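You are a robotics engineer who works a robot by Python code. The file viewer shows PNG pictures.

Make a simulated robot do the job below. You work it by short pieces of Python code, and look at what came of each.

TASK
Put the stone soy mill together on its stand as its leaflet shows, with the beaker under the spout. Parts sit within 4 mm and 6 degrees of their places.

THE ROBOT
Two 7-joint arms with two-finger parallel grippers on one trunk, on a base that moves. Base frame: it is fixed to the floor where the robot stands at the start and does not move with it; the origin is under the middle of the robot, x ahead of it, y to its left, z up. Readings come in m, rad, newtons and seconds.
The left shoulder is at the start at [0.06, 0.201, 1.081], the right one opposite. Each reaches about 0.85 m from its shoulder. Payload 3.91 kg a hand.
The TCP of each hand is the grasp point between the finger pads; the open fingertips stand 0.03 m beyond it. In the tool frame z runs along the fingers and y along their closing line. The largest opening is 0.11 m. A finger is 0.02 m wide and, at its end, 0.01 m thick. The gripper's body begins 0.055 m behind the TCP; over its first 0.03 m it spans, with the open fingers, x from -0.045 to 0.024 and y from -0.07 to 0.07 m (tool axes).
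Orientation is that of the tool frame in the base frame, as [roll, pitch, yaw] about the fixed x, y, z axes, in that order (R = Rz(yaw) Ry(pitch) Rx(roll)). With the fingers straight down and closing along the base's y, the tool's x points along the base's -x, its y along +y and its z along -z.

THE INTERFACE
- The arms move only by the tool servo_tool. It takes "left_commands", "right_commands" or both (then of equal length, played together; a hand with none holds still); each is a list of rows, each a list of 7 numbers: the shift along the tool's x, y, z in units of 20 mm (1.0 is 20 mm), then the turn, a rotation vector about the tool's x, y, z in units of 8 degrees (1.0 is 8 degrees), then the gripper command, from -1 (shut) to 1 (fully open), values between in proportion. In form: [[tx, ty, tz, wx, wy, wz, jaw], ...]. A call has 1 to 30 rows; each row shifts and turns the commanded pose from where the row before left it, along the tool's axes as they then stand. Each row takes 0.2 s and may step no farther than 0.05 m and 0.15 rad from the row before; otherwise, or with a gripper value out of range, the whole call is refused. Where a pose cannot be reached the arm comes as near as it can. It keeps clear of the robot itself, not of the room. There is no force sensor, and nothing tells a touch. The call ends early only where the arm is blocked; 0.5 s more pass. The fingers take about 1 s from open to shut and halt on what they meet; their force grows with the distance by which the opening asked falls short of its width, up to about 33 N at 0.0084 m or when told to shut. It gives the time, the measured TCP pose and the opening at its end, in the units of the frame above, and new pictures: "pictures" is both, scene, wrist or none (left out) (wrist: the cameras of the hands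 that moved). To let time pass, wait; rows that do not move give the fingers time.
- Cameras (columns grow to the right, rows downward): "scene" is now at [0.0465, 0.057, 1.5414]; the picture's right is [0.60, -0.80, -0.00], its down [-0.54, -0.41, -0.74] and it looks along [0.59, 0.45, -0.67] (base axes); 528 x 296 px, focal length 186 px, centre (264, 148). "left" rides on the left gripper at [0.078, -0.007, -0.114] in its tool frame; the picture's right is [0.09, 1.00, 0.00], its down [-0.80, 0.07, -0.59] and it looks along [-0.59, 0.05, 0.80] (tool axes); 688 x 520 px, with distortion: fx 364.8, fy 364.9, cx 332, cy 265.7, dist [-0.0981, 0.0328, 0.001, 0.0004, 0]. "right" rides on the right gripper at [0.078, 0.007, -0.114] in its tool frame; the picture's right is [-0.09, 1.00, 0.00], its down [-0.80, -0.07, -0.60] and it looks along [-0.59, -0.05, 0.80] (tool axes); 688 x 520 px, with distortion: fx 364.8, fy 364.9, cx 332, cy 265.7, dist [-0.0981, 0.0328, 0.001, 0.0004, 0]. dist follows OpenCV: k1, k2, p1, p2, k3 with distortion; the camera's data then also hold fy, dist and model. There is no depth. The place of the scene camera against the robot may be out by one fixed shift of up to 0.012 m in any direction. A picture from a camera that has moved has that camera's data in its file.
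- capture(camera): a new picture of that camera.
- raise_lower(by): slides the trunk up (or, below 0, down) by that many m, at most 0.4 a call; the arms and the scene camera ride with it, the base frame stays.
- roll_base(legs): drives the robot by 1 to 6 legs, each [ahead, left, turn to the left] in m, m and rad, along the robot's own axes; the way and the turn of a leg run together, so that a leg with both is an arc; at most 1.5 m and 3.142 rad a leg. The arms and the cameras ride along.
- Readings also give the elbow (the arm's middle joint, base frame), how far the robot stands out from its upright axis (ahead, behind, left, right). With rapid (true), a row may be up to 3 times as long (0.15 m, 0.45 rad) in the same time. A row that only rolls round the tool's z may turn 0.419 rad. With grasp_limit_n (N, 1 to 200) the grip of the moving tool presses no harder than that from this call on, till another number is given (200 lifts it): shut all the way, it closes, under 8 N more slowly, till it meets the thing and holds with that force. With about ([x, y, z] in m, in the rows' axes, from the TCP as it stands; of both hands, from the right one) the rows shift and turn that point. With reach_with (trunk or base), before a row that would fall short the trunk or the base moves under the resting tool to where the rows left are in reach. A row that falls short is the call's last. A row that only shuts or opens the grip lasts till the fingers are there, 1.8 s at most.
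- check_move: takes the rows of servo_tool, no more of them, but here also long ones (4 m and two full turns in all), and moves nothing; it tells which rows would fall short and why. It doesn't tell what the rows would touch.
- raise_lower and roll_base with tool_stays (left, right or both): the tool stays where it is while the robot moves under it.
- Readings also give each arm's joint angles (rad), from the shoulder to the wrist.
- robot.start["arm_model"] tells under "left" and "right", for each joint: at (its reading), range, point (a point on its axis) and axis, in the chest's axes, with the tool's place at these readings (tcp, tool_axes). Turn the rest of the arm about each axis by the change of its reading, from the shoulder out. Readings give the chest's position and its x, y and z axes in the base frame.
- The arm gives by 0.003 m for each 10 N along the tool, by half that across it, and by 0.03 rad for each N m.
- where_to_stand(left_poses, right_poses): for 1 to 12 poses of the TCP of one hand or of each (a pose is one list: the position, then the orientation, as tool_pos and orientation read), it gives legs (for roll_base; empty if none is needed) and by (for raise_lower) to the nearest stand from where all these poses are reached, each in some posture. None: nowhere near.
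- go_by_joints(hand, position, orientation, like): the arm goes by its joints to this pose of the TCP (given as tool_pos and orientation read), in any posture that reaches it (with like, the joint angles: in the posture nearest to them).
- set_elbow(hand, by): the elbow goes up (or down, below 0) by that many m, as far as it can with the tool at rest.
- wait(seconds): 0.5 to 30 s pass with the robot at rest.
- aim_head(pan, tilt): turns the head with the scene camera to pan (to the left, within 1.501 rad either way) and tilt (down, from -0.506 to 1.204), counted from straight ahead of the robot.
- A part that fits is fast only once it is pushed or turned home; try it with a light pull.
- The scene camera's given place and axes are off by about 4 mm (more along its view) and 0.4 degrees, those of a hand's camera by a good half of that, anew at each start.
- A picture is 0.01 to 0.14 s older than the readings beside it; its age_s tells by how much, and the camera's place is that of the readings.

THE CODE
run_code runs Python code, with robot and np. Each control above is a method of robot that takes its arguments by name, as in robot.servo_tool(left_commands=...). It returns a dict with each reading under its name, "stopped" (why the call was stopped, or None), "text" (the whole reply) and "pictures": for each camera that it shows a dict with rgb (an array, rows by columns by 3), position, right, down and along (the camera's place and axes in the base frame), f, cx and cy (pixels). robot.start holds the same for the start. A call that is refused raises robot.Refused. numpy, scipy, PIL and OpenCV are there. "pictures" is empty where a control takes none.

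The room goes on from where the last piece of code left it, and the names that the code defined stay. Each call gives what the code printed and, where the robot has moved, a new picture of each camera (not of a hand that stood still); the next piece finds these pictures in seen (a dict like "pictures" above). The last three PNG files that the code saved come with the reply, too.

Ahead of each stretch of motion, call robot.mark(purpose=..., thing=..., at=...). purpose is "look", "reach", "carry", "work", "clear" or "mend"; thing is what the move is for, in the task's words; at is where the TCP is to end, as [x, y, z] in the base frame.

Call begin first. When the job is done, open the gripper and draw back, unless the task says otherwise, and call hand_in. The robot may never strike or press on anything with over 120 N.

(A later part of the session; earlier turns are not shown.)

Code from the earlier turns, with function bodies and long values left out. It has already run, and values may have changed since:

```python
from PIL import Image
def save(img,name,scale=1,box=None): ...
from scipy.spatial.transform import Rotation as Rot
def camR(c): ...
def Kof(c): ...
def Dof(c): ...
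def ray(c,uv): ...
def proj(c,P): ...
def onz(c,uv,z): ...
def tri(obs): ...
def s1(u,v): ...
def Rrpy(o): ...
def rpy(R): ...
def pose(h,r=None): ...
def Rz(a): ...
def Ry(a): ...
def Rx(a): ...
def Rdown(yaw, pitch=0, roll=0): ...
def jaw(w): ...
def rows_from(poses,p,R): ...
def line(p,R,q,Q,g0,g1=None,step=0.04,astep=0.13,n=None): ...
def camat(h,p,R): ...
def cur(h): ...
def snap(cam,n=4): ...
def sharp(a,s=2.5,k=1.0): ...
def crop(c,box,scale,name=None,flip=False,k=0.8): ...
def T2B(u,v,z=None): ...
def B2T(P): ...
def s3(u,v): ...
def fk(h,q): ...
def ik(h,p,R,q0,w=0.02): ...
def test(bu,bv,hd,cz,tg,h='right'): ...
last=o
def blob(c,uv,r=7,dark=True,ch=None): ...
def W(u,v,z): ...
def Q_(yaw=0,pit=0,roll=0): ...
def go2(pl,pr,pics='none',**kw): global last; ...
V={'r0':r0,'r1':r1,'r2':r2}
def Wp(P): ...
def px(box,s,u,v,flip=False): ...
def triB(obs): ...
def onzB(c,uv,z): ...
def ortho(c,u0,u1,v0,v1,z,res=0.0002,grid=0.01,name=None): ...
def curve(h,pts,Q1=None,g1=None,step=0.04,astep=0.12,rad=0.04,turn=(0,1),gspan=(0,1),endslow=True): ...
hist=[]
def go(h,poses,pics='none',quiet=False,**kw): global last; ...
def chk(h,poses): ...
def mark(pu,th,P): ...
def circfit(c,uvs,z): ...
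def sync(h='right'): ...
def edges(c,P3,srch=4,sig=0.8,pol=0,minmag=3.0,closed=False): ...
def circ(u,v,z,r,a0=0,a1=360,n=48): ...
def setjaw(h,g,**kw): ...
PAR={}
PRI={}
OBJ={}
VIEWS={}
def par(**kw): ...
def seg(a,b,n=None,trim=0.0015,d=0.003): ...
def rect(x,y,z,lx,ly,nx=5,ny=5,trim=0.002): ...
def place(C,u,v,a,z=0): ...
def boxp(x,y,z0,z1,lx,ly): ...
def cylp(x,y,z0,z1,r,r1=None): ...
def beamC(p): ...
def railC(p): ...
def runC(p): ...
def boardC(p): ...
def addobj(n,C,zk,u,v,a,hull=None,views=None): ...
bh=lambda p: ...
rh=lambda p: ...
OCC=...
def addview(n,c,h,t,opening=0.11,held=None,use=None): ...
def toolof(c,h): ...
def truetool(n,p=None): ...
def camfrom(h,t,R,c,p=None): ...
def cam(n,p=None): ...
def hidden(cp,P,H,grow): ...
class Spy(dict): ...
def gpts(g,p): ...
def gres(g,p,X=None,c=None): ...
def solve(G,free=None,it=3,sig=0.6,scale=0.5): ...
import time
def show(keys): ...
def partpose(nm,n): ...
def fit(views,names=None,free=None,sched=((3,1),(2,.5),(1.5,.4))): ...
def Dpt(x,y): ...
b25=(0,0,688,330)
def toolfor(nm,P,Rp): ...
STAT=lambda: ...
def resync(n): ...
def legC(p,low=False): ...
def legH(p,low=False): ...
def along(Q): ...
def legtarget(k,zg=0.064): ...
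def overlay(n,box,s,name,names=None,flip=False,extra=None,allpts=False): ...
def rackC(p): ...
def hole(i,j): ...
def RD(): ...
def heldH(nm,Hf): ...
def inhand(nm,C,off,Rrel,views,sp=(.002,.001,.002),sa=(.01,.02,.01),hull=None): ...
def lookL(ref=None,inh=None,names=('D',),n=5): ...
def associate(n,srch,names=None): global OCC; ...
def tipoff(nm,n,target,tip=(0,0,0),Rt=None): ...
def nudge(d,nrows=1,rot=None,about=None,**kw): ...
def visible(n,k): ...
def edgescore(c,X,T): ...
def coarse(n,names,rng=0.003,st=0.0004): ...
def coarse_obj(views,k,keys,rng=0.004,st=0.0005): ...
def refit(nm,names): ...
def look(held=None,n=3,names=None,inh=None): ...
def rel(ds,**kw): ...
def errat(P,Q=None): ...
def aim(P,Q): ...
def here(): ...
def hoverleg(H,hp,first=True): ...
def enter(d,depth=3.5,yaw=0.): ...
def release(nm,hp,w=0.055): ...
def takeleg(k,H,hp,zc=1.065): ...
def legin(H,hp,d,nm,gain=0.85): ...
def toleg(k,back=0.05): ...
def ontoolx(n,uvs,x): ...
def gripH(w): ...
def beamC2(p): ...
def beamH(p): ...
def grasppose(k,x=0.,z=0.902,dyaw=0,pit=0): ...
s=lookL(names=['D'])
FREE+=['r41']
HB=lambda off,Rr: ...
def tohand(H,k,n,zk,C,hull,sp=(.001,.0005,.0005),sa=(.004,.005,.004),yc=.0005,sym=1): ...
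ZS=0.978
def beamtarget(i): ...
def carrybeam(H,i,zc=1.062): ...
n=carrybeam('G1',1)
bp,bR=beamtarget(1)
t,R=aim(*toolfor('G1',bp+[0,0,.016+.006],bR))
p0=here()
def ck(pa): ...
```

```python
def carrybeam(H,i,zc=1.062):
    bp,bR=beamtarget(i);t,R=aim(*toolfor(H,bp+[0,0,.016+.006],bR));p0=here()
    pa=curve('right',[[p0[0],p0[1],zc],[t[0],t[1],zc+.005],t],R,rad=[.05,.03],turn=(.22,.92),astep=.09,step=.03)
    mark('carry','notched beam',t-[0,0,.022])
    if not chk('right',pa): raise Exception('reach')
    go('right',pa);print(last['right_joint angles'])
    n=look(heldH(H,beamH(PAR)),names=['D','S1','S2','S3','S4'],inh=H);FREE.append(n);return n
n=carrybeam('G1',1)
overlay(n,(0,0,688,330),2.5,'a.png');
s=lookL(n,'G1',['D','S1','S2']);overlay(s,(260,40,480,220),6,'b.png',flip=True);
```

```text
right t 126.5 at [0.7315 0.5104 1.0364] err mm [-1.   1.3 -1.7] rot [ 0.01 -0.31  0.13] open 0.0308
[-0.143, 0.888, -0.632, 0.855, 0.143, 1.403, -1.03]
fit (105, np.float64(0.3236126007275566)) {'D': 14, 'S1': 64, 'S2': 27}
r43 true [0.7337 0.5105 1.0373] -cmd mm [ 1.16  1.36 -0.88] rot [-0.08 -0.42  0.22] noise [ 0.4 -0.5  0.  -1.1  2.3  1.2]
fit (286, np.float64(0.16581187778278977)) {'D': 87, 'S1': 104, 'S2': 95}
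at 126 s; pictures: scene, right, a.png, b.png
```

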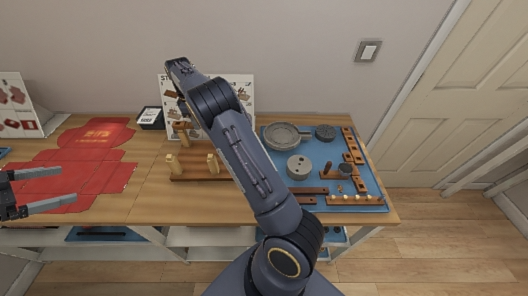

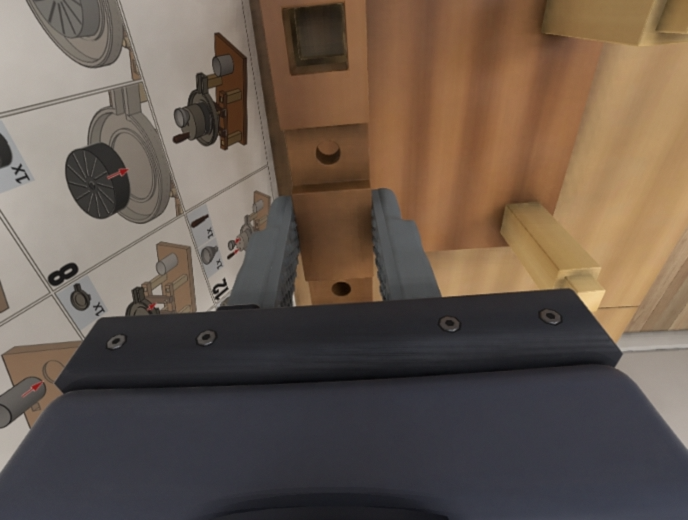

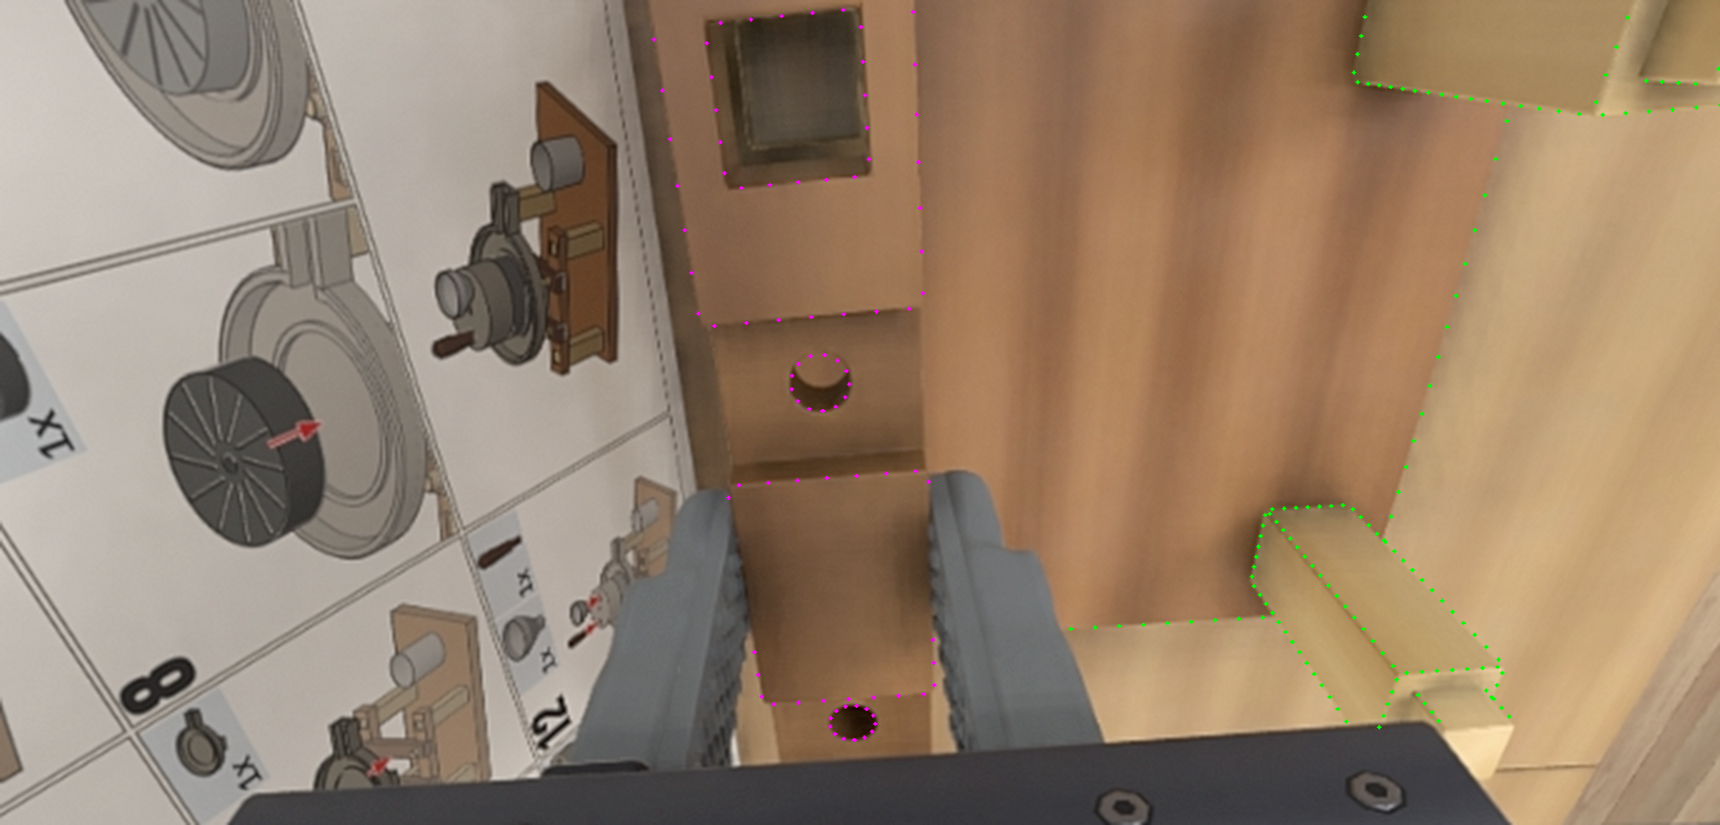

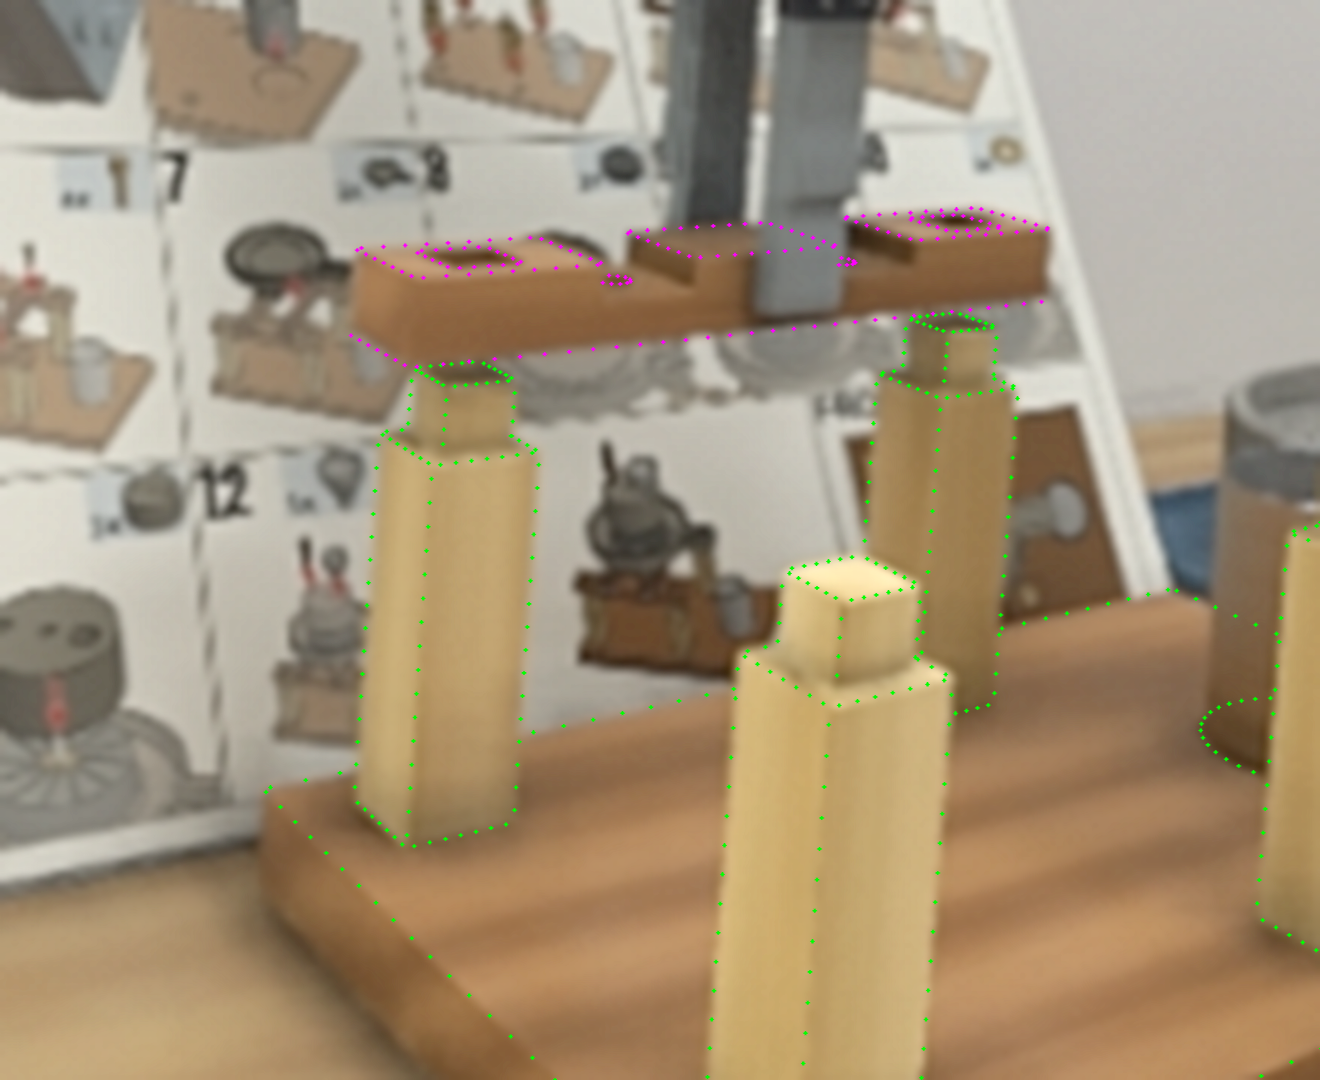

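```python
t0=time.time()
allv=[n for n in VIEWS if n not in('r0','r7','r13','r16','r17','r20','r21','r22','r23','r24','r30','r29') ]
names=[k for k in STAT()]
G=[g for n in allv for g in associate(n,1.5,names)];print(len(G),time.time()-t0)
print(solve(G,None,it=2,scale=.4),time.time()-t0)
show([k for k in PAR if k.startswith('rightm') or k.startswith('leftm') or k[0]=='S' or k in('sz','Du','Dv','Da','dz','hu','hv','bz','lH')])
print([hole(i,j) for i,j in((-1,1),(-1,-1),(1,1),(1,-1))])
```

```text
249 11.09505319595337
(18113, np.float64(0.17388652032187263)) 17.850289583206177
bz=887.02±0.25  hu=149.80±0.13  hv=150.13±0.13  dz=888.99±0.25  Du=657.83±0.18  Dv=514.54±0.20  Da=1.14±0.02  leftm0=-1.52±0.29  leftm1=0.93±0.29  leftm2=-1.33±0.34  leftm3=4.13±0.59  leftm4=-5.98±0.55  leftm5=-1.95±0.54  rightm0=-0.01±0.22  rightm1=-0.43±0.24  rightm2=-2.30±0.26  rightm3=2.93±0.46  rightm4=-2.85±0.49  rightm5=-0.76±0.45  lH=88.57±0.08  sz=889.97±0.26  S3u=731.26±0.20  S3v=590.92±0.19  S3a=0.52±0.23  S4u=734.15±0.24  S4v=440.76±0.22  S4a=0.20±0.46  S1u=581.53±0.18  S1v=588.24±0.19  S1a=1.23±0.19  S2u=584.36±0.20  S2v=437.99±0.24  S2a=1.45±0.41
[array([0.5814, 0.5881, 0.889 ]), array([0.5844, 0.438 , 0.889 ]), array([0.7312, 0.5911, 0.889 ]), array([0.7342, 0.441 , 0.889 ])]
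at 126 s; pictures: none, as the robot has not moved
```

```python
def beamoff(H,n,ka,kb):
    P,M=partpose(H,n);out=[]
    for k,x in((ka,-.075),(kb,.075)):
        out.append((P+M@[x,0,-.02]-[PAR[k+'u'],PAR[k+'v'],ZS+.016])*1000)
    print('near end',out[0].round(2),'far end',out[1].round(2),'rot',np.degrees(Rot.from_matrix(M@Rz(np.degrees(PAR['Da'])+90).T).as_rotvec()).round(2));return np.array(out)
fit(['r42','r43','s43'],['G1','D','S1','S2','S3','S4','UN','RB'],lambda k:k.startswith('G1') or k[:4] in('r42_','r43_','s43_'),((1.5,.4),));show([x for x in PAR if x.startswith('G1')])
d=beamoff('G1','r43','S4','S3')
def tenon(k): return np.concatenate(place(rect(0,0,0,.018,.018,8,8,.0005),PAR[k+'u'],PAR[k+'v'],PAR[k+'a'],ZS+.016))
overlay('r43',(260,0,390,100),10,'a.png',['G1'],extra=[tenon('S4')]);
```

```text
fit (1082, np.float64(0.2091012416448208)) {'D': 113, 'G1': 281, 'RB': 104, 'S1': 163, 'S2': 119, 'S3': 98, 'S4': 70, 'UN': 134}
G1p0=-6.21±0.05  G1r0=0.19±3.40  G1p1=0.33±0.06  G1r1=2.30±1.52  G1p2=15.40±0.12  G1r2=0.59±0.89
near end [0.8 1.  8.2] far end [-0.08  0.79  8.13] rot [-0.02 -0.08  0.3 ]
at 126 s; pictures: a.png
```

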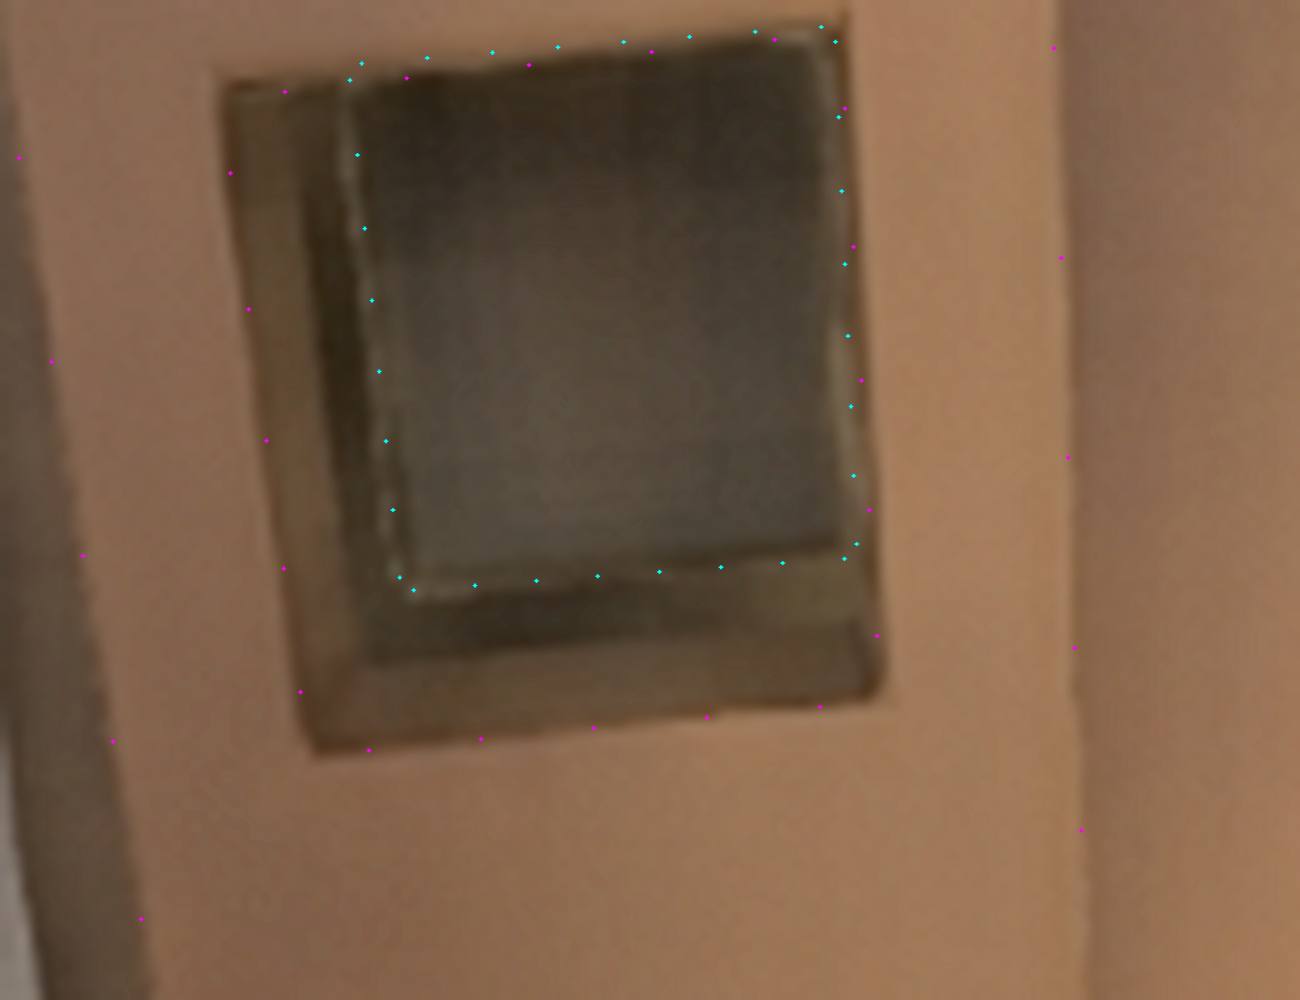

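```python
ZS=PAR['dz']+.09
d=beamoff('G1','r43','S4','S3').mean(0)
enter([d[0]*.85,d[1]*.85,d[2]],yaw=-.25)
def beamlook(H,ka,kb):
    n=look(heldH(H,beamH(PAR)),names=['D','S1','S2','S3','S4'],inh=H)
    s=lookL(n,H,['D','S1','S2']);fit([n,s],[H,'D','S1','S2','S3','S4'],lambda k:k.startswith(n+'_') or k.startswith(s+'_'),((1.5,.4),))
    d=beamoff(H,n,ka,kb);overlay(n,(260,0,390,100),8,'a.png',[H],extra=[tenon(ka)]);overlay(s,(260,40,480,220),5,'b.png',flip=True);return n,d
n,d=beamlook('G1','S4','S3')
```

```text
near end [0.8  1.   7.21] far end [-0.08  0.79  7.14] rot [-0.02 -0.08  0.3 ]
right t 127.8 at [0.7311 0.5094 1.0267] err mm [-1.1  1.1 -0.8] rot [-0.05 -0.44 -0.14] open 0.0308
fit (92, np.float64(0.3037032291035271)) {'D': 20, 'S1': 45, 'S2': 27}
r44 true [0.7329 0.5094 1.0269] -cmd mm [ 0.66  1.03 -0.59] rot [-0.08 -0.4   0.02] noise [ 1.3 -0.5 -0.1 -0.8 -0.   0.3]
fit (288, np.float64(0.15020584113971264)) {'D': 86, 'S1': 103, 'S2': 99}
fit (716, np.float64(0.2004995619022441)) {'D': 107, 'G1': 210, 'S1': 147, 'S2': 121, 'S3': 81, 'S4': 50}
near end [-0.45 -0.23 -3.59] far end [-0.24 -0.42 -3.68] rot [-0.03 -0.07 -0.12]
at 128 s; pictures: scene, right, a.png, b.png
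```

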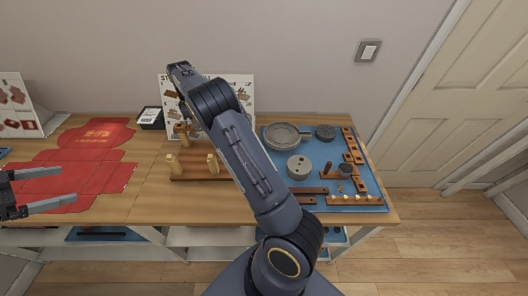

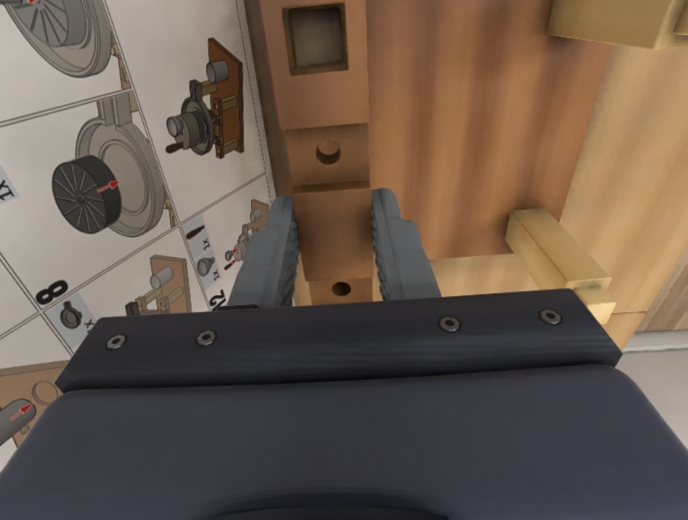

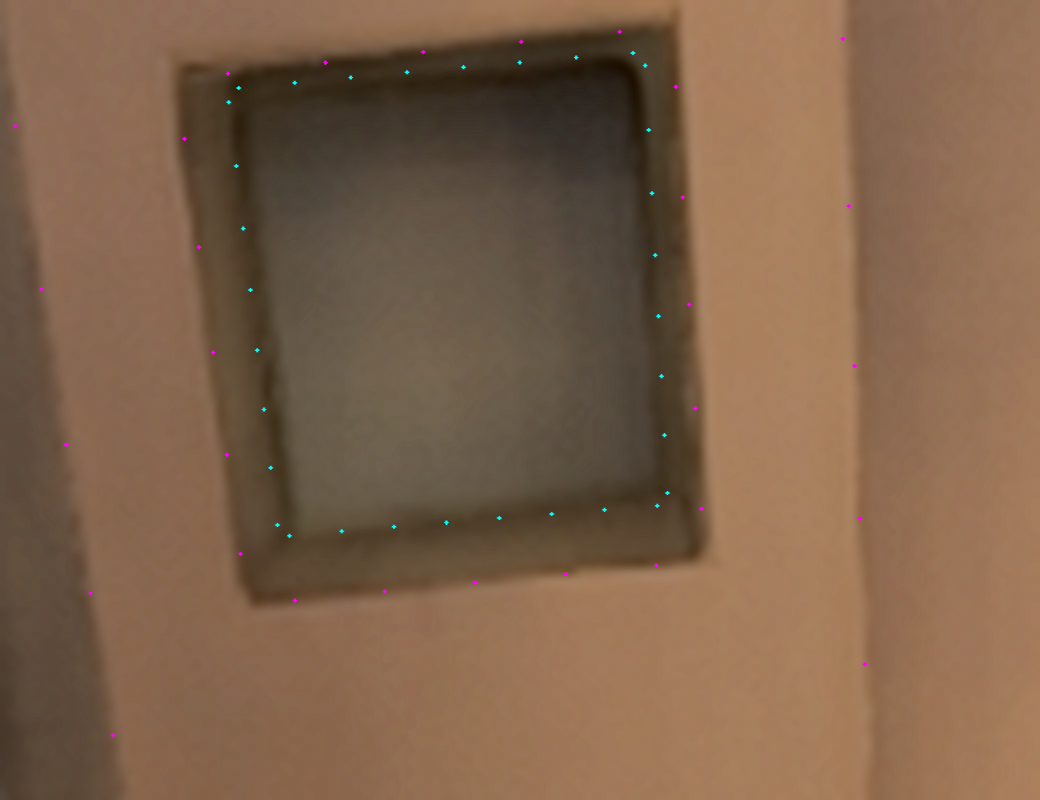

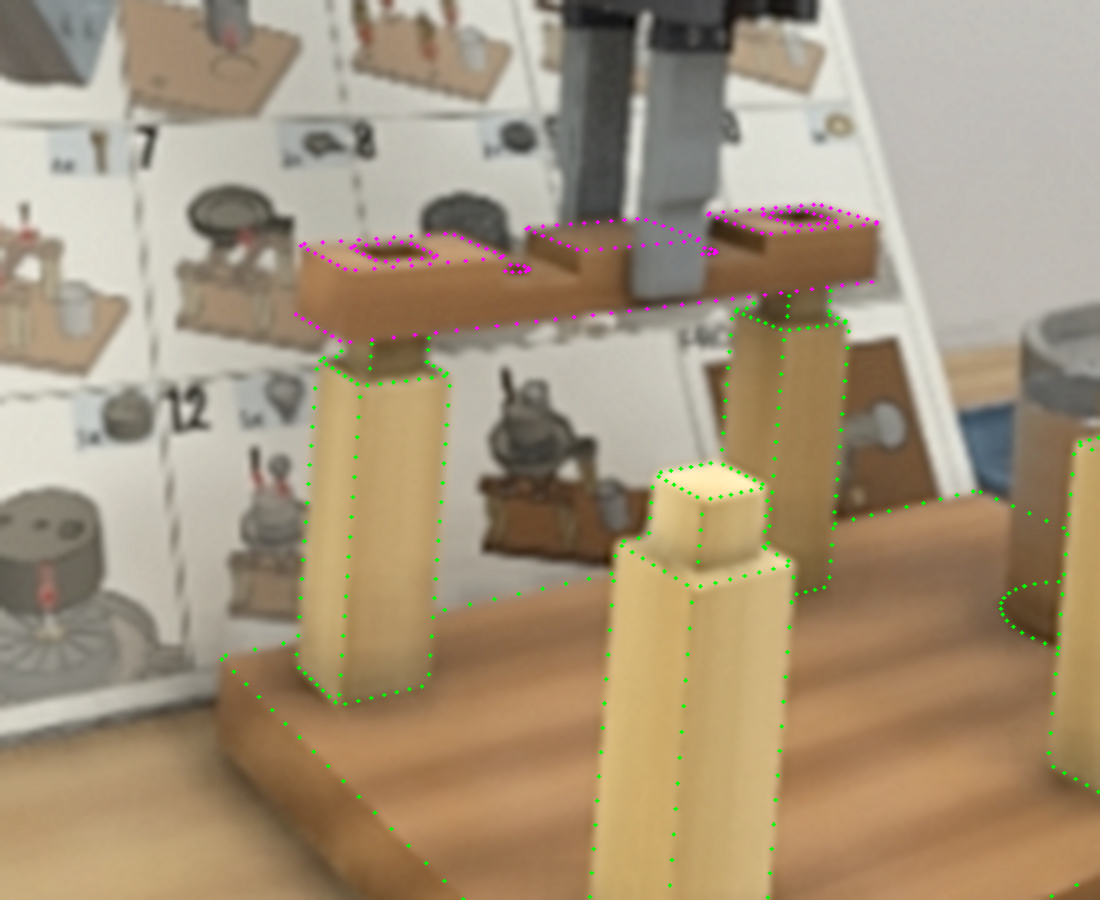

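```python
FREE.append(n);mark('work','notched beam',here()-[0,0,.0125])
rel([[.2,.2,-5],[.2,.2,-10],[.2,.2,-14],[.2,.2,-18],[.2,.2,-18]])
n,d=beamlook('G1','S4','S3');nP=n
rel([[0,0,4],[0,0,8.5],[0,0,8.5]])
n=look(heldH('G1',beamH(PAR)),names=['D','S1','S2'],inh='G1');beamoff('G1',n,'S4','S3')
Image.fromarray(np.concatenate([crop(V[x],(270,0,370,90),7) for x in(nP,n)],1)).save('c.png')
```

```text
right t 129.0 at [0.7308 0.51   1.0142] err mm [-1.6  1.5  4.7] rot [ 0.19 -0.6   0.03] open 0.0308
fit (81, np.float64(0.3049853602102809)) {'D': 21, 'S1': 39, 'S2': 21}
r45 true [0.7321 0.5096 1.0139] -cmd mm [-0.28  1.08  4.48] rot [ 0.14 -0.68  0.09] noise [ 1.4 -0.7 -0.2 -0.6 -1.5  0.7]
fit (289, np.float64(0.16193094863901594)) {'D': 89, 'S1': 104, 'S2': 96}
fit (655, np.float64(0.2077305419230598)) {'D': 109, 'G1': 206, 'S1': 143, 'S2': 114, 'S3': 56, 'S4': 27}
near end [ -0.86   0.18 -16.48] far end [ -0.85  -0.02 -16.1 ] rot [ 0.15 -0.38 -0.05]
right t 129.9 at [0.7305 0.5107 1.0156] err mm [-1.9  2.2 -2.4] rot [-0.22 -0.44 -0.08] open 0.0308
fit (78, np.float64(0.17009797523752962)) {'D': 21, 'S1': 40, 'S2': 17}
r46 true [0.7323 0.5089 1.0167] -cmd mm [-0.13  0.32 -1.22] rot [ 0.   -0.54 -0.1 ] noise [ 0.9  0.2 -0.8 -0.1 -1.4  0.9]
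near end [ -0.98  -0.63 -13.66] far end [ -0.5   -0.81 -13.6 ] rot [ 0.03 -0.21 -0.22]
at 130 s; pictures: scene, right, a.png, b.png, c.png
```

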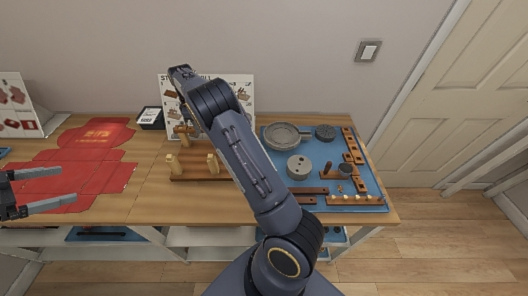

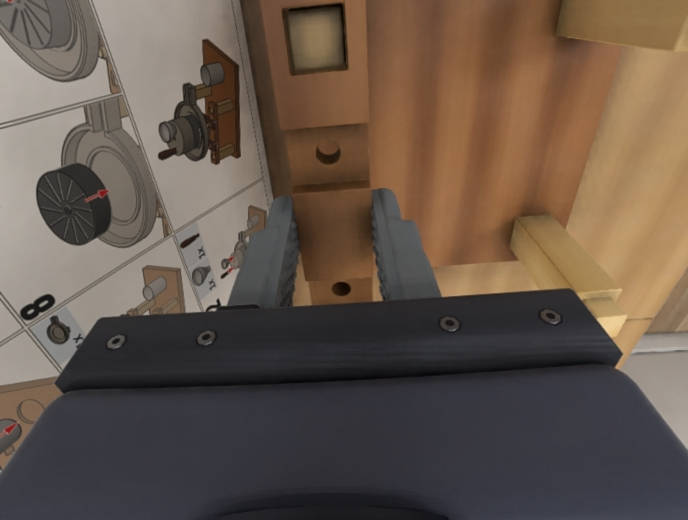

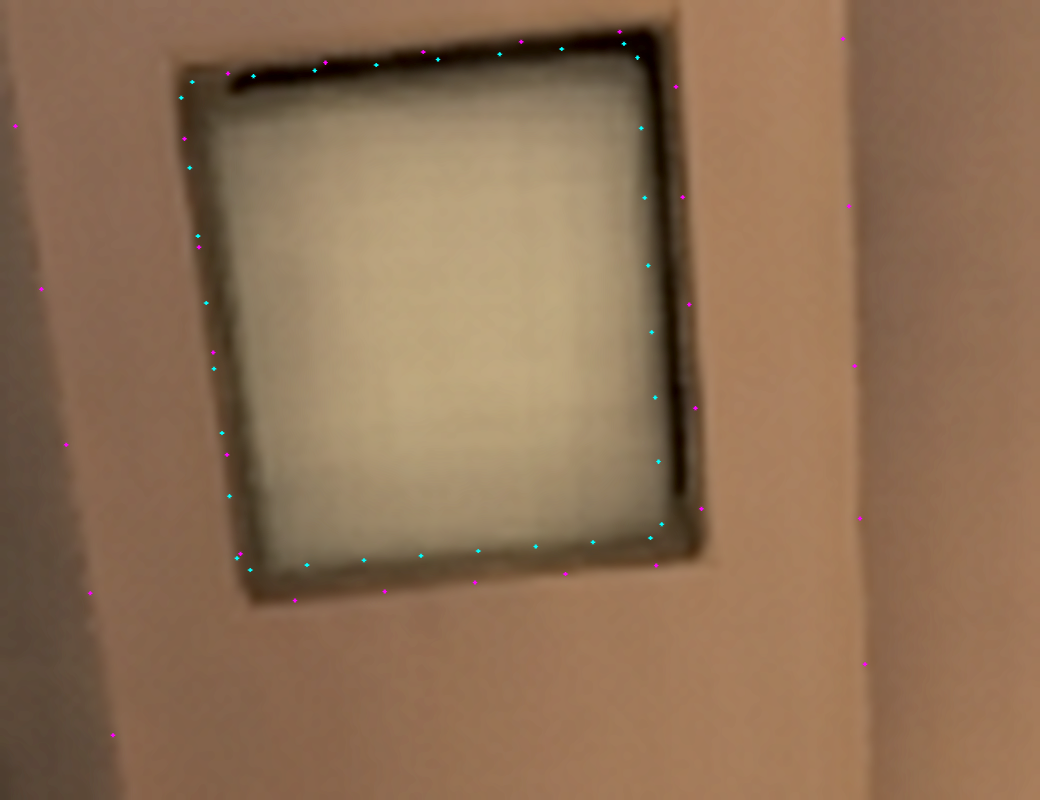

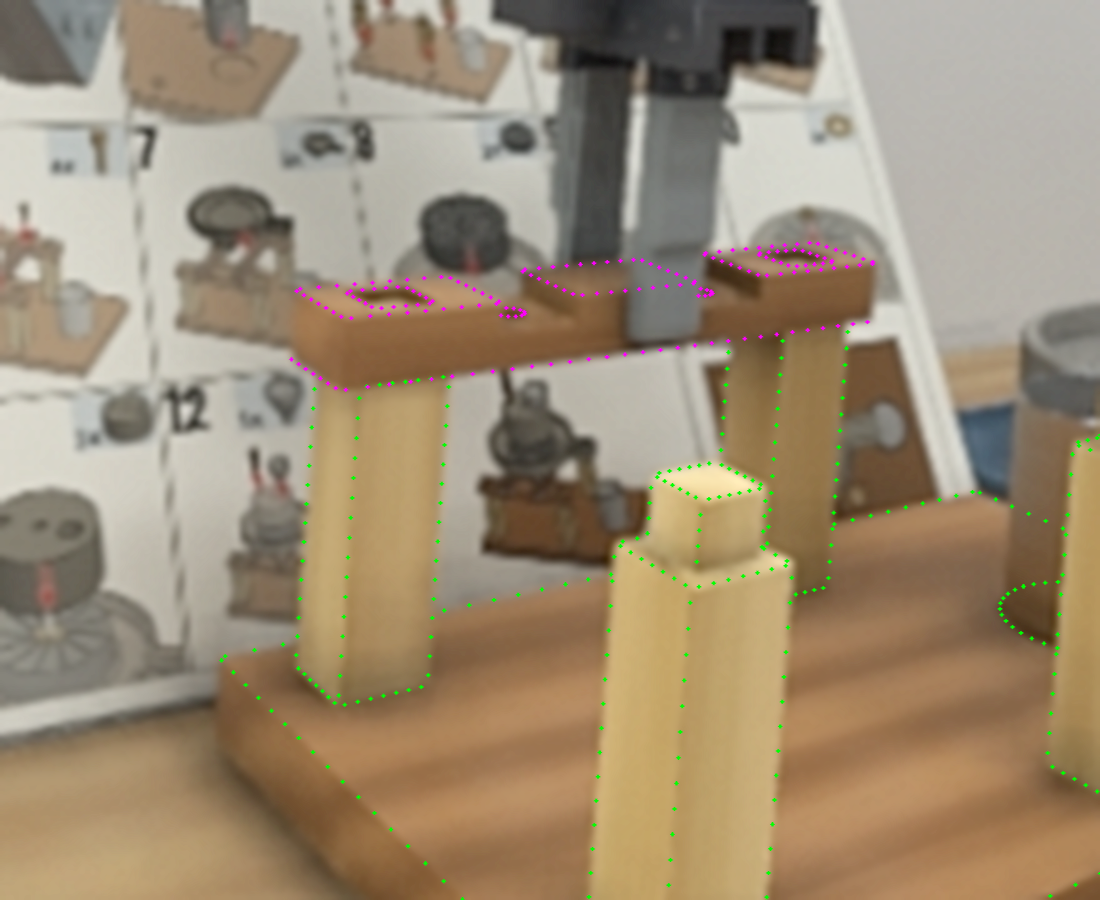

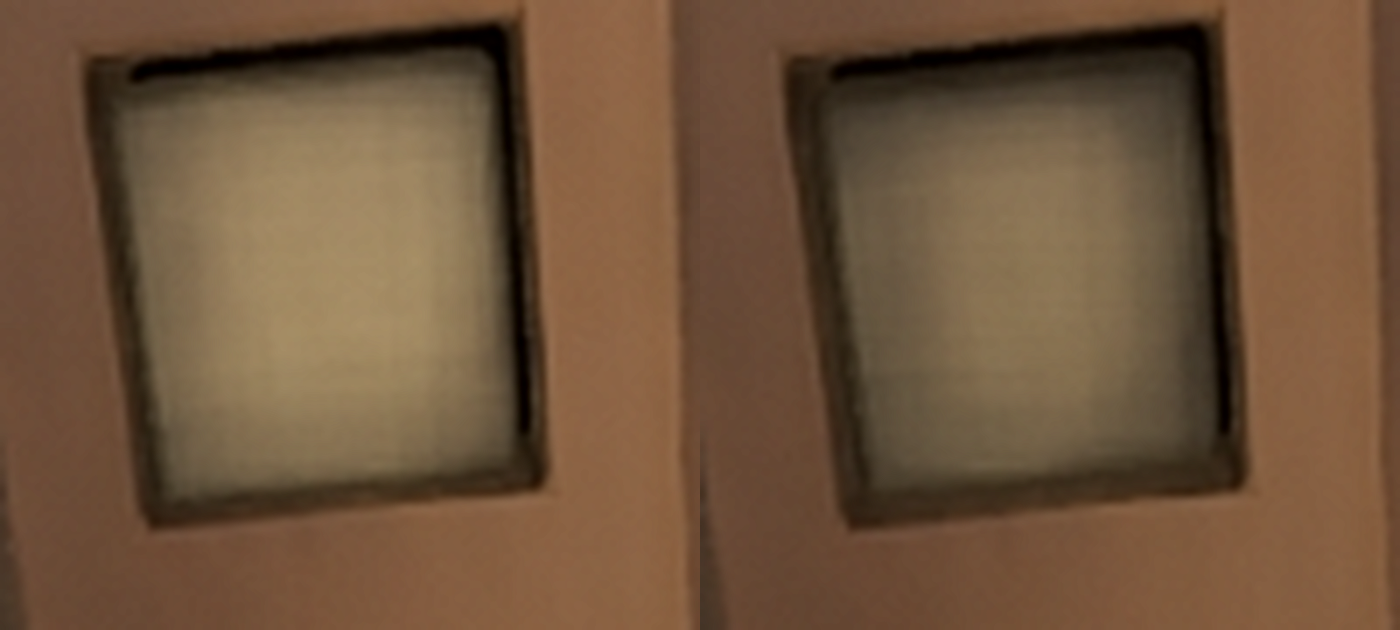

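```python
rel([[.5,0,-3],[.5,0,-5.5]])
def openup(w,thing,dz=.001,n=2):
    mark('clear',thing,here()+[0,0,.07]);p,R=cur('right');go('right',[(p+[0,0,dz],R,jaw(w))]*n)
openup(0.05,'notched beam')
par(Bz=(ZS+.02,.001))
def addbeam(nm,i):
    bp,bR=beamtarget(i);addobj(nm,beamC2,'Bz',bp[0],bp[1],np.degrees(PAR['Da'])+90,beamH,[last['clock'],1e9])
    for c in 'uv': PRI[nm+c]=(PAR[nm+c],.001)
addbeam('BF',1)
g,Q=grasppose('BR',0.013,0.9035,pit=-20);gc,Qc=aim(g,Q);a=along(Q);p0=here()
pa=curve('right',[p0+[0,0,.06],gc-a*.15,gc-a*.065],Qc,jaw(0.040),rad=[.03,.06],turn=(.08,.8),gspan=(.3,.8),step=.035,astep=.1)
mark('reach','notched beam',g);print(len(pa))
if not chk('right',pa): raise Exception
go('right',pa);print(last['right_joint angles'])
n=look(names=['BR','RK','RK1','RK2','UN','RB']);overlay(n,(0,0,688,330),2.5,'a.png');
s=lookL(names=['D']);overlay(s,(200,0,480,200),4,'b.png',flip=True);
```

```text
right t 130.7 at [0.7334 0.5092 1.0135] err mm [0.5 0.6 1. ] rot [ 0.12 -0.31  0.04] open 0.0308
right t 131.5 at [0.7326 0.509  1.0109] err mm [-0.4  0.5 -2.6] rot [-0.05 -0.38 -0.08] open 0.0501
23
right t 136.6 at [ 0.6319 -0.1317  0.9632] err mm [ 1.   1.  -1.7] rot [-0.07  0.   -0.2 ] open 0.0412
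[0.883, 0.674, -1.031, 1.236, 0.358, 1.379, -0.955]
fit (145, np.float64(0.1377584634020924)) {'BR': 130, 'RK': 15}
r47 true [ 0.6307 -0.133   0.9635] -cmd mm [-0.26 -0.18 -1.4 ] rot [-0.03 -0.21 -0.15] noise [ 0.8 -0.1  0.5 -0.1 -0.2  2. ]
fit (89, np.float64(0.06589677059843053)) {'D': 89}
at 137 s; pictures: scene, right, a.png, b.png
```

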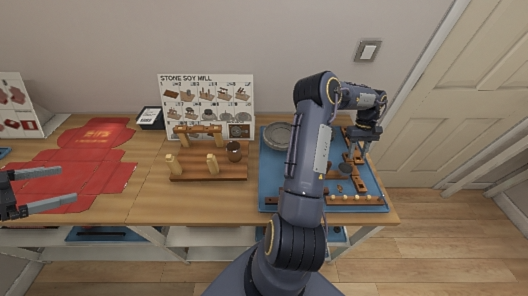

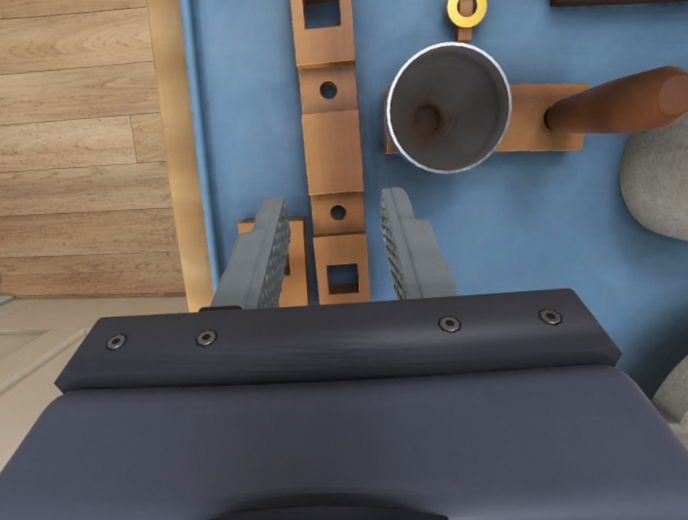

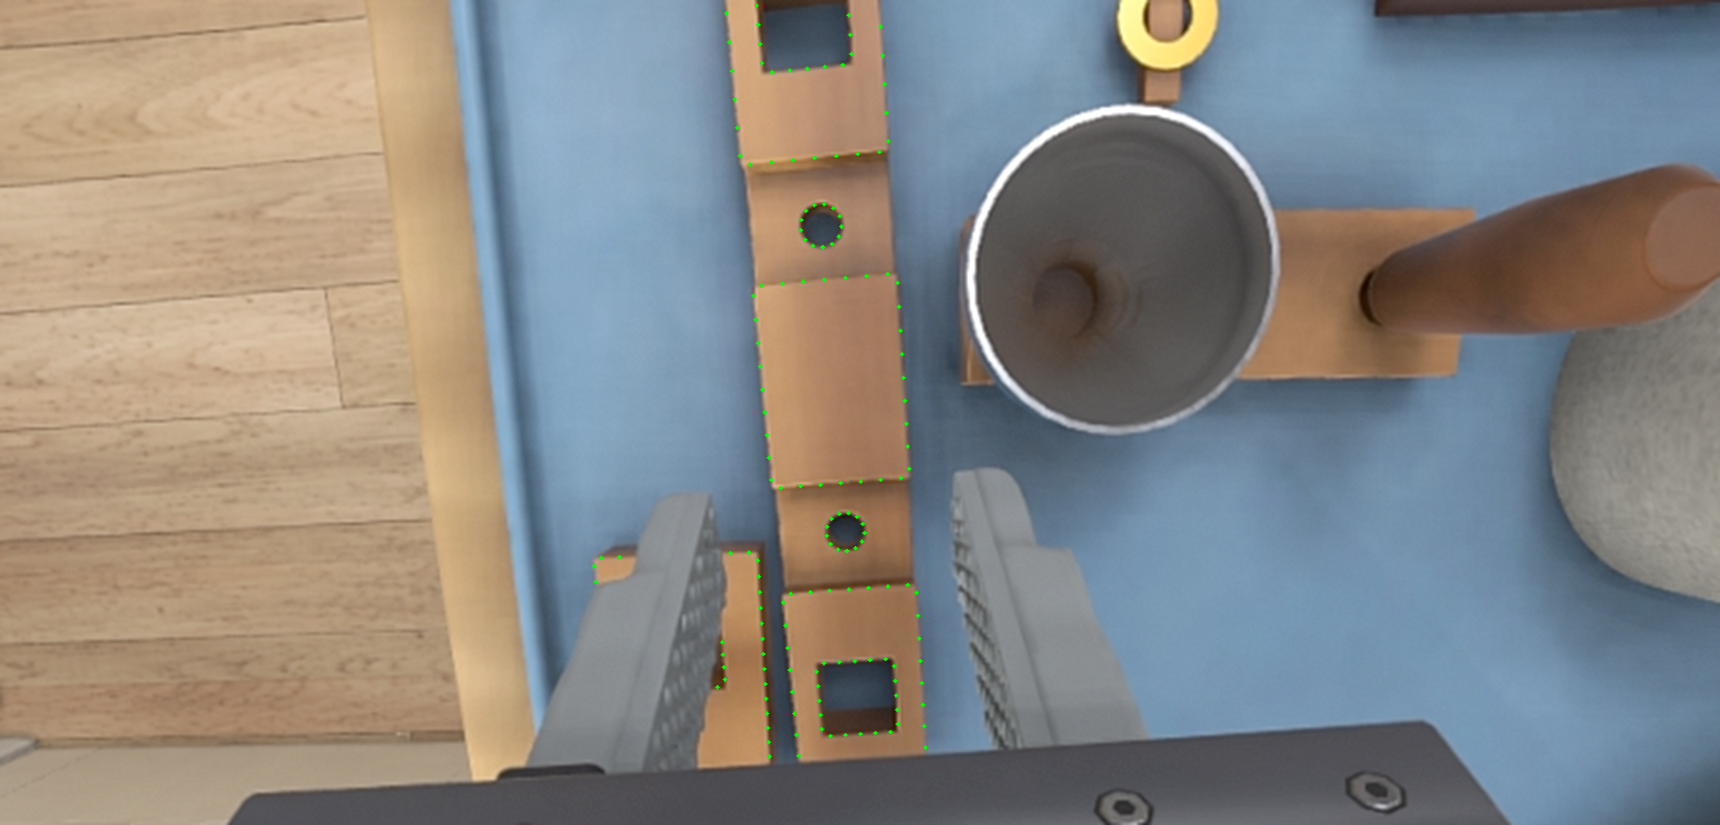

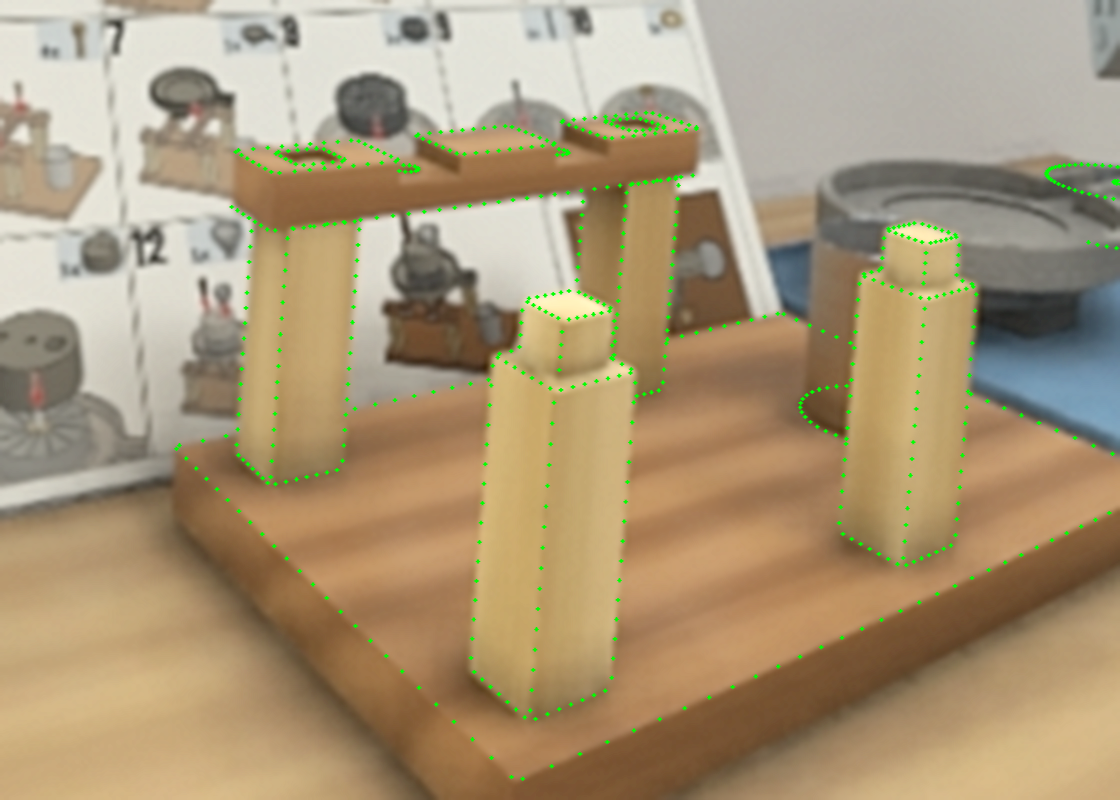

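```python
FREE.append('r47')
par(fR=(.028,.001),fr=(.0268,.001),fz=(.927,.003),oL=(.11,.005),oW=(.035,.002),oz=(.887,.003))
addobj('FN',lambda p:[circ(0,0,0,p['fR'],n=50)],'fz',.579,-.0806,0,lambda p:[cylp(0,0,-.04,0,.014,p['fR'])])
OCC[0]=(OCC[0][0],[-1,-1])
c=cam('r47');rim=[px(b25,2.5,*q) for q in [(966,280),(1010,160),(1140,103),(1240,150),(1281,260),(1235,380),(1115,435),(1005,385)]]
for z in(.923,.927,.931): print(z,circfit(c,rim,z),circfit(cam('r4'),[px(b25,2.5,*q) for q in [(457,0),(510,85),(620,128),(700,100),(757,10)]],z),circfit(cam('r11'),[px(b25,2.5,*q) for q in [(1210,10),(1230,85),(1315,123),(1430,90),(1530,5)]],z))
print(onzB(c,np.array([px(b25,2.5,*q) for q in [(962,383),(1457,376),(1475,210),(963,221)]]),.887))
g,Q=grasppose('BR',0.013,0.9035,pit=-20);gc,Qc=aim(g,Q);print(g)
```

```text
0.923 (array([ 0.5778, -0.079 ,  0.0289]), np.float64(5.8796336281301265e-05)) (array([ 0.5784, -0.0814,  0.0287]), np.float64(0.0003046271387932599)) (array([ 0.5808, -0.0782,  0.0284]), np.float64(0.0001928600519923128))
0.927 (array([ 0.5783, -0.0801,  0.0283]), np.float64(5.746723218023539e-05)) (array([ 0.5787, -0.0807,  0.0281]), np.float64(0.0002985030959123669)) (array([ 0.5788, -0.0805,  0.0277]), np.float64(0.00018792587981033074))
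0.931 (array([ 0.5787, -0.0812,  0.0276]), np.float64(5.613812806506621e-05)) (array([ 0.579 , -0.0799,  0.0275]), np.float64(0.0002923790531067852)) (array([ 0.5767, -0.0828,  0.027 ]), np.float64(0.00018299170759034783))
[[ 0.5962 -0.1049  0.887 ]
 [ 0.5966  0.0087  0.887 ]
 [ 0.5613  0.0083  0.887 ]
 [ 0.5619 -0.1044  0.887 ]]
[ 0.6083 -0.1339  0.9035]
at 137 s; pictures: none, as the robot has not moved
```

```python
par(fz=(.927,.001));PAR['FNu'],PAR['FNv']=.5785,-.0805
addobj('HO',lambda p:rect(0,0,0,p['oW'],p['oL'],7,22),'oz',.579,-.048,0,lambda p:[boxp(0,0,-.02,0,p['oW'],p['oL'])]);par(oL=(.113,.002))
fit(['r3','r4','r47','r11'],['HO','FN'],lambda k:k[:2] in('HO','FN','oL','oW','oz','fz','fR'),((3,1),(1.5,.4)));show(['HOu','HOv','HOa','oL','oW','oz','FNu','FNv','fz','fR'])
g,Q=grasppose('BR',0.0235,0.9035,pit=-20);gc,Qc=aim(g,Q);a=along(Q);gc[1]-=.0005
pa=curve('right',[gc-a*.04,gc],Qc,step=0.02,rad=.015);go('right',pa+[(pa[-1][0],Qc,-1)])
OBJ['BR']['t'][1]=last['clock']-0.5
n=look(names=['FN','HO','RK','RK1']);FREE.append(n)
tohand('G2','BR',n,'bz',beamC2,beamH);nG=n
overlay(n,(0,0,688,330),2.5,'a.png');
```

```text
fit (182, np.float64(0.3208849387100472)) {'FN': 116, 'HO': 66}
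HOu=578.53±0.08  HOv=-46.95±0.18  HOa=-0.05±0.14  oL=113.31±0.33  oW=36.00±0.11  oz=884.85±0.38  FNu=578.67±0.07  FNv=-81.07±0.07  fz=927.06±0.18  fR=27.28±0.06
right t 138.7 at [ 0.6199 -0.1333  0.9023] err mm [ 0.8  0.5 -2.1] rot [-0.04  0.07 -0.24] open 0.0313
fit (70, np.float64(0.2858920803180624)) {'FN': 40, 'HO': 23, 'RK': 7}
r48 true [ 0.6189 -0.1337  0.9019] -cmd mm [-0.24  0.1  -2.5 ] rot [-0.12  0.01 -0.26] noise [ 0.7  0.5 -0.2 -0.5 -1.4 -0.1]
before closing [0.0171 0.0007 0.0221] [[-0.939, 0.003, 0.345], [0.003, 1.0, -0.001], [-0.345, 0.0, -0.939]]
fit (80, np.float64(0.20171737278693624)) {'G2': 80}
G2p0=17.09±0.08  G2r0=-0.04±3.69  G2p1=0.23±0.06  G2r1=-0.35±3.66  G2p2=22.41±0.13  G2r2=-0.89±1.81
at 139 s; pictures: scene, right, a.png
```

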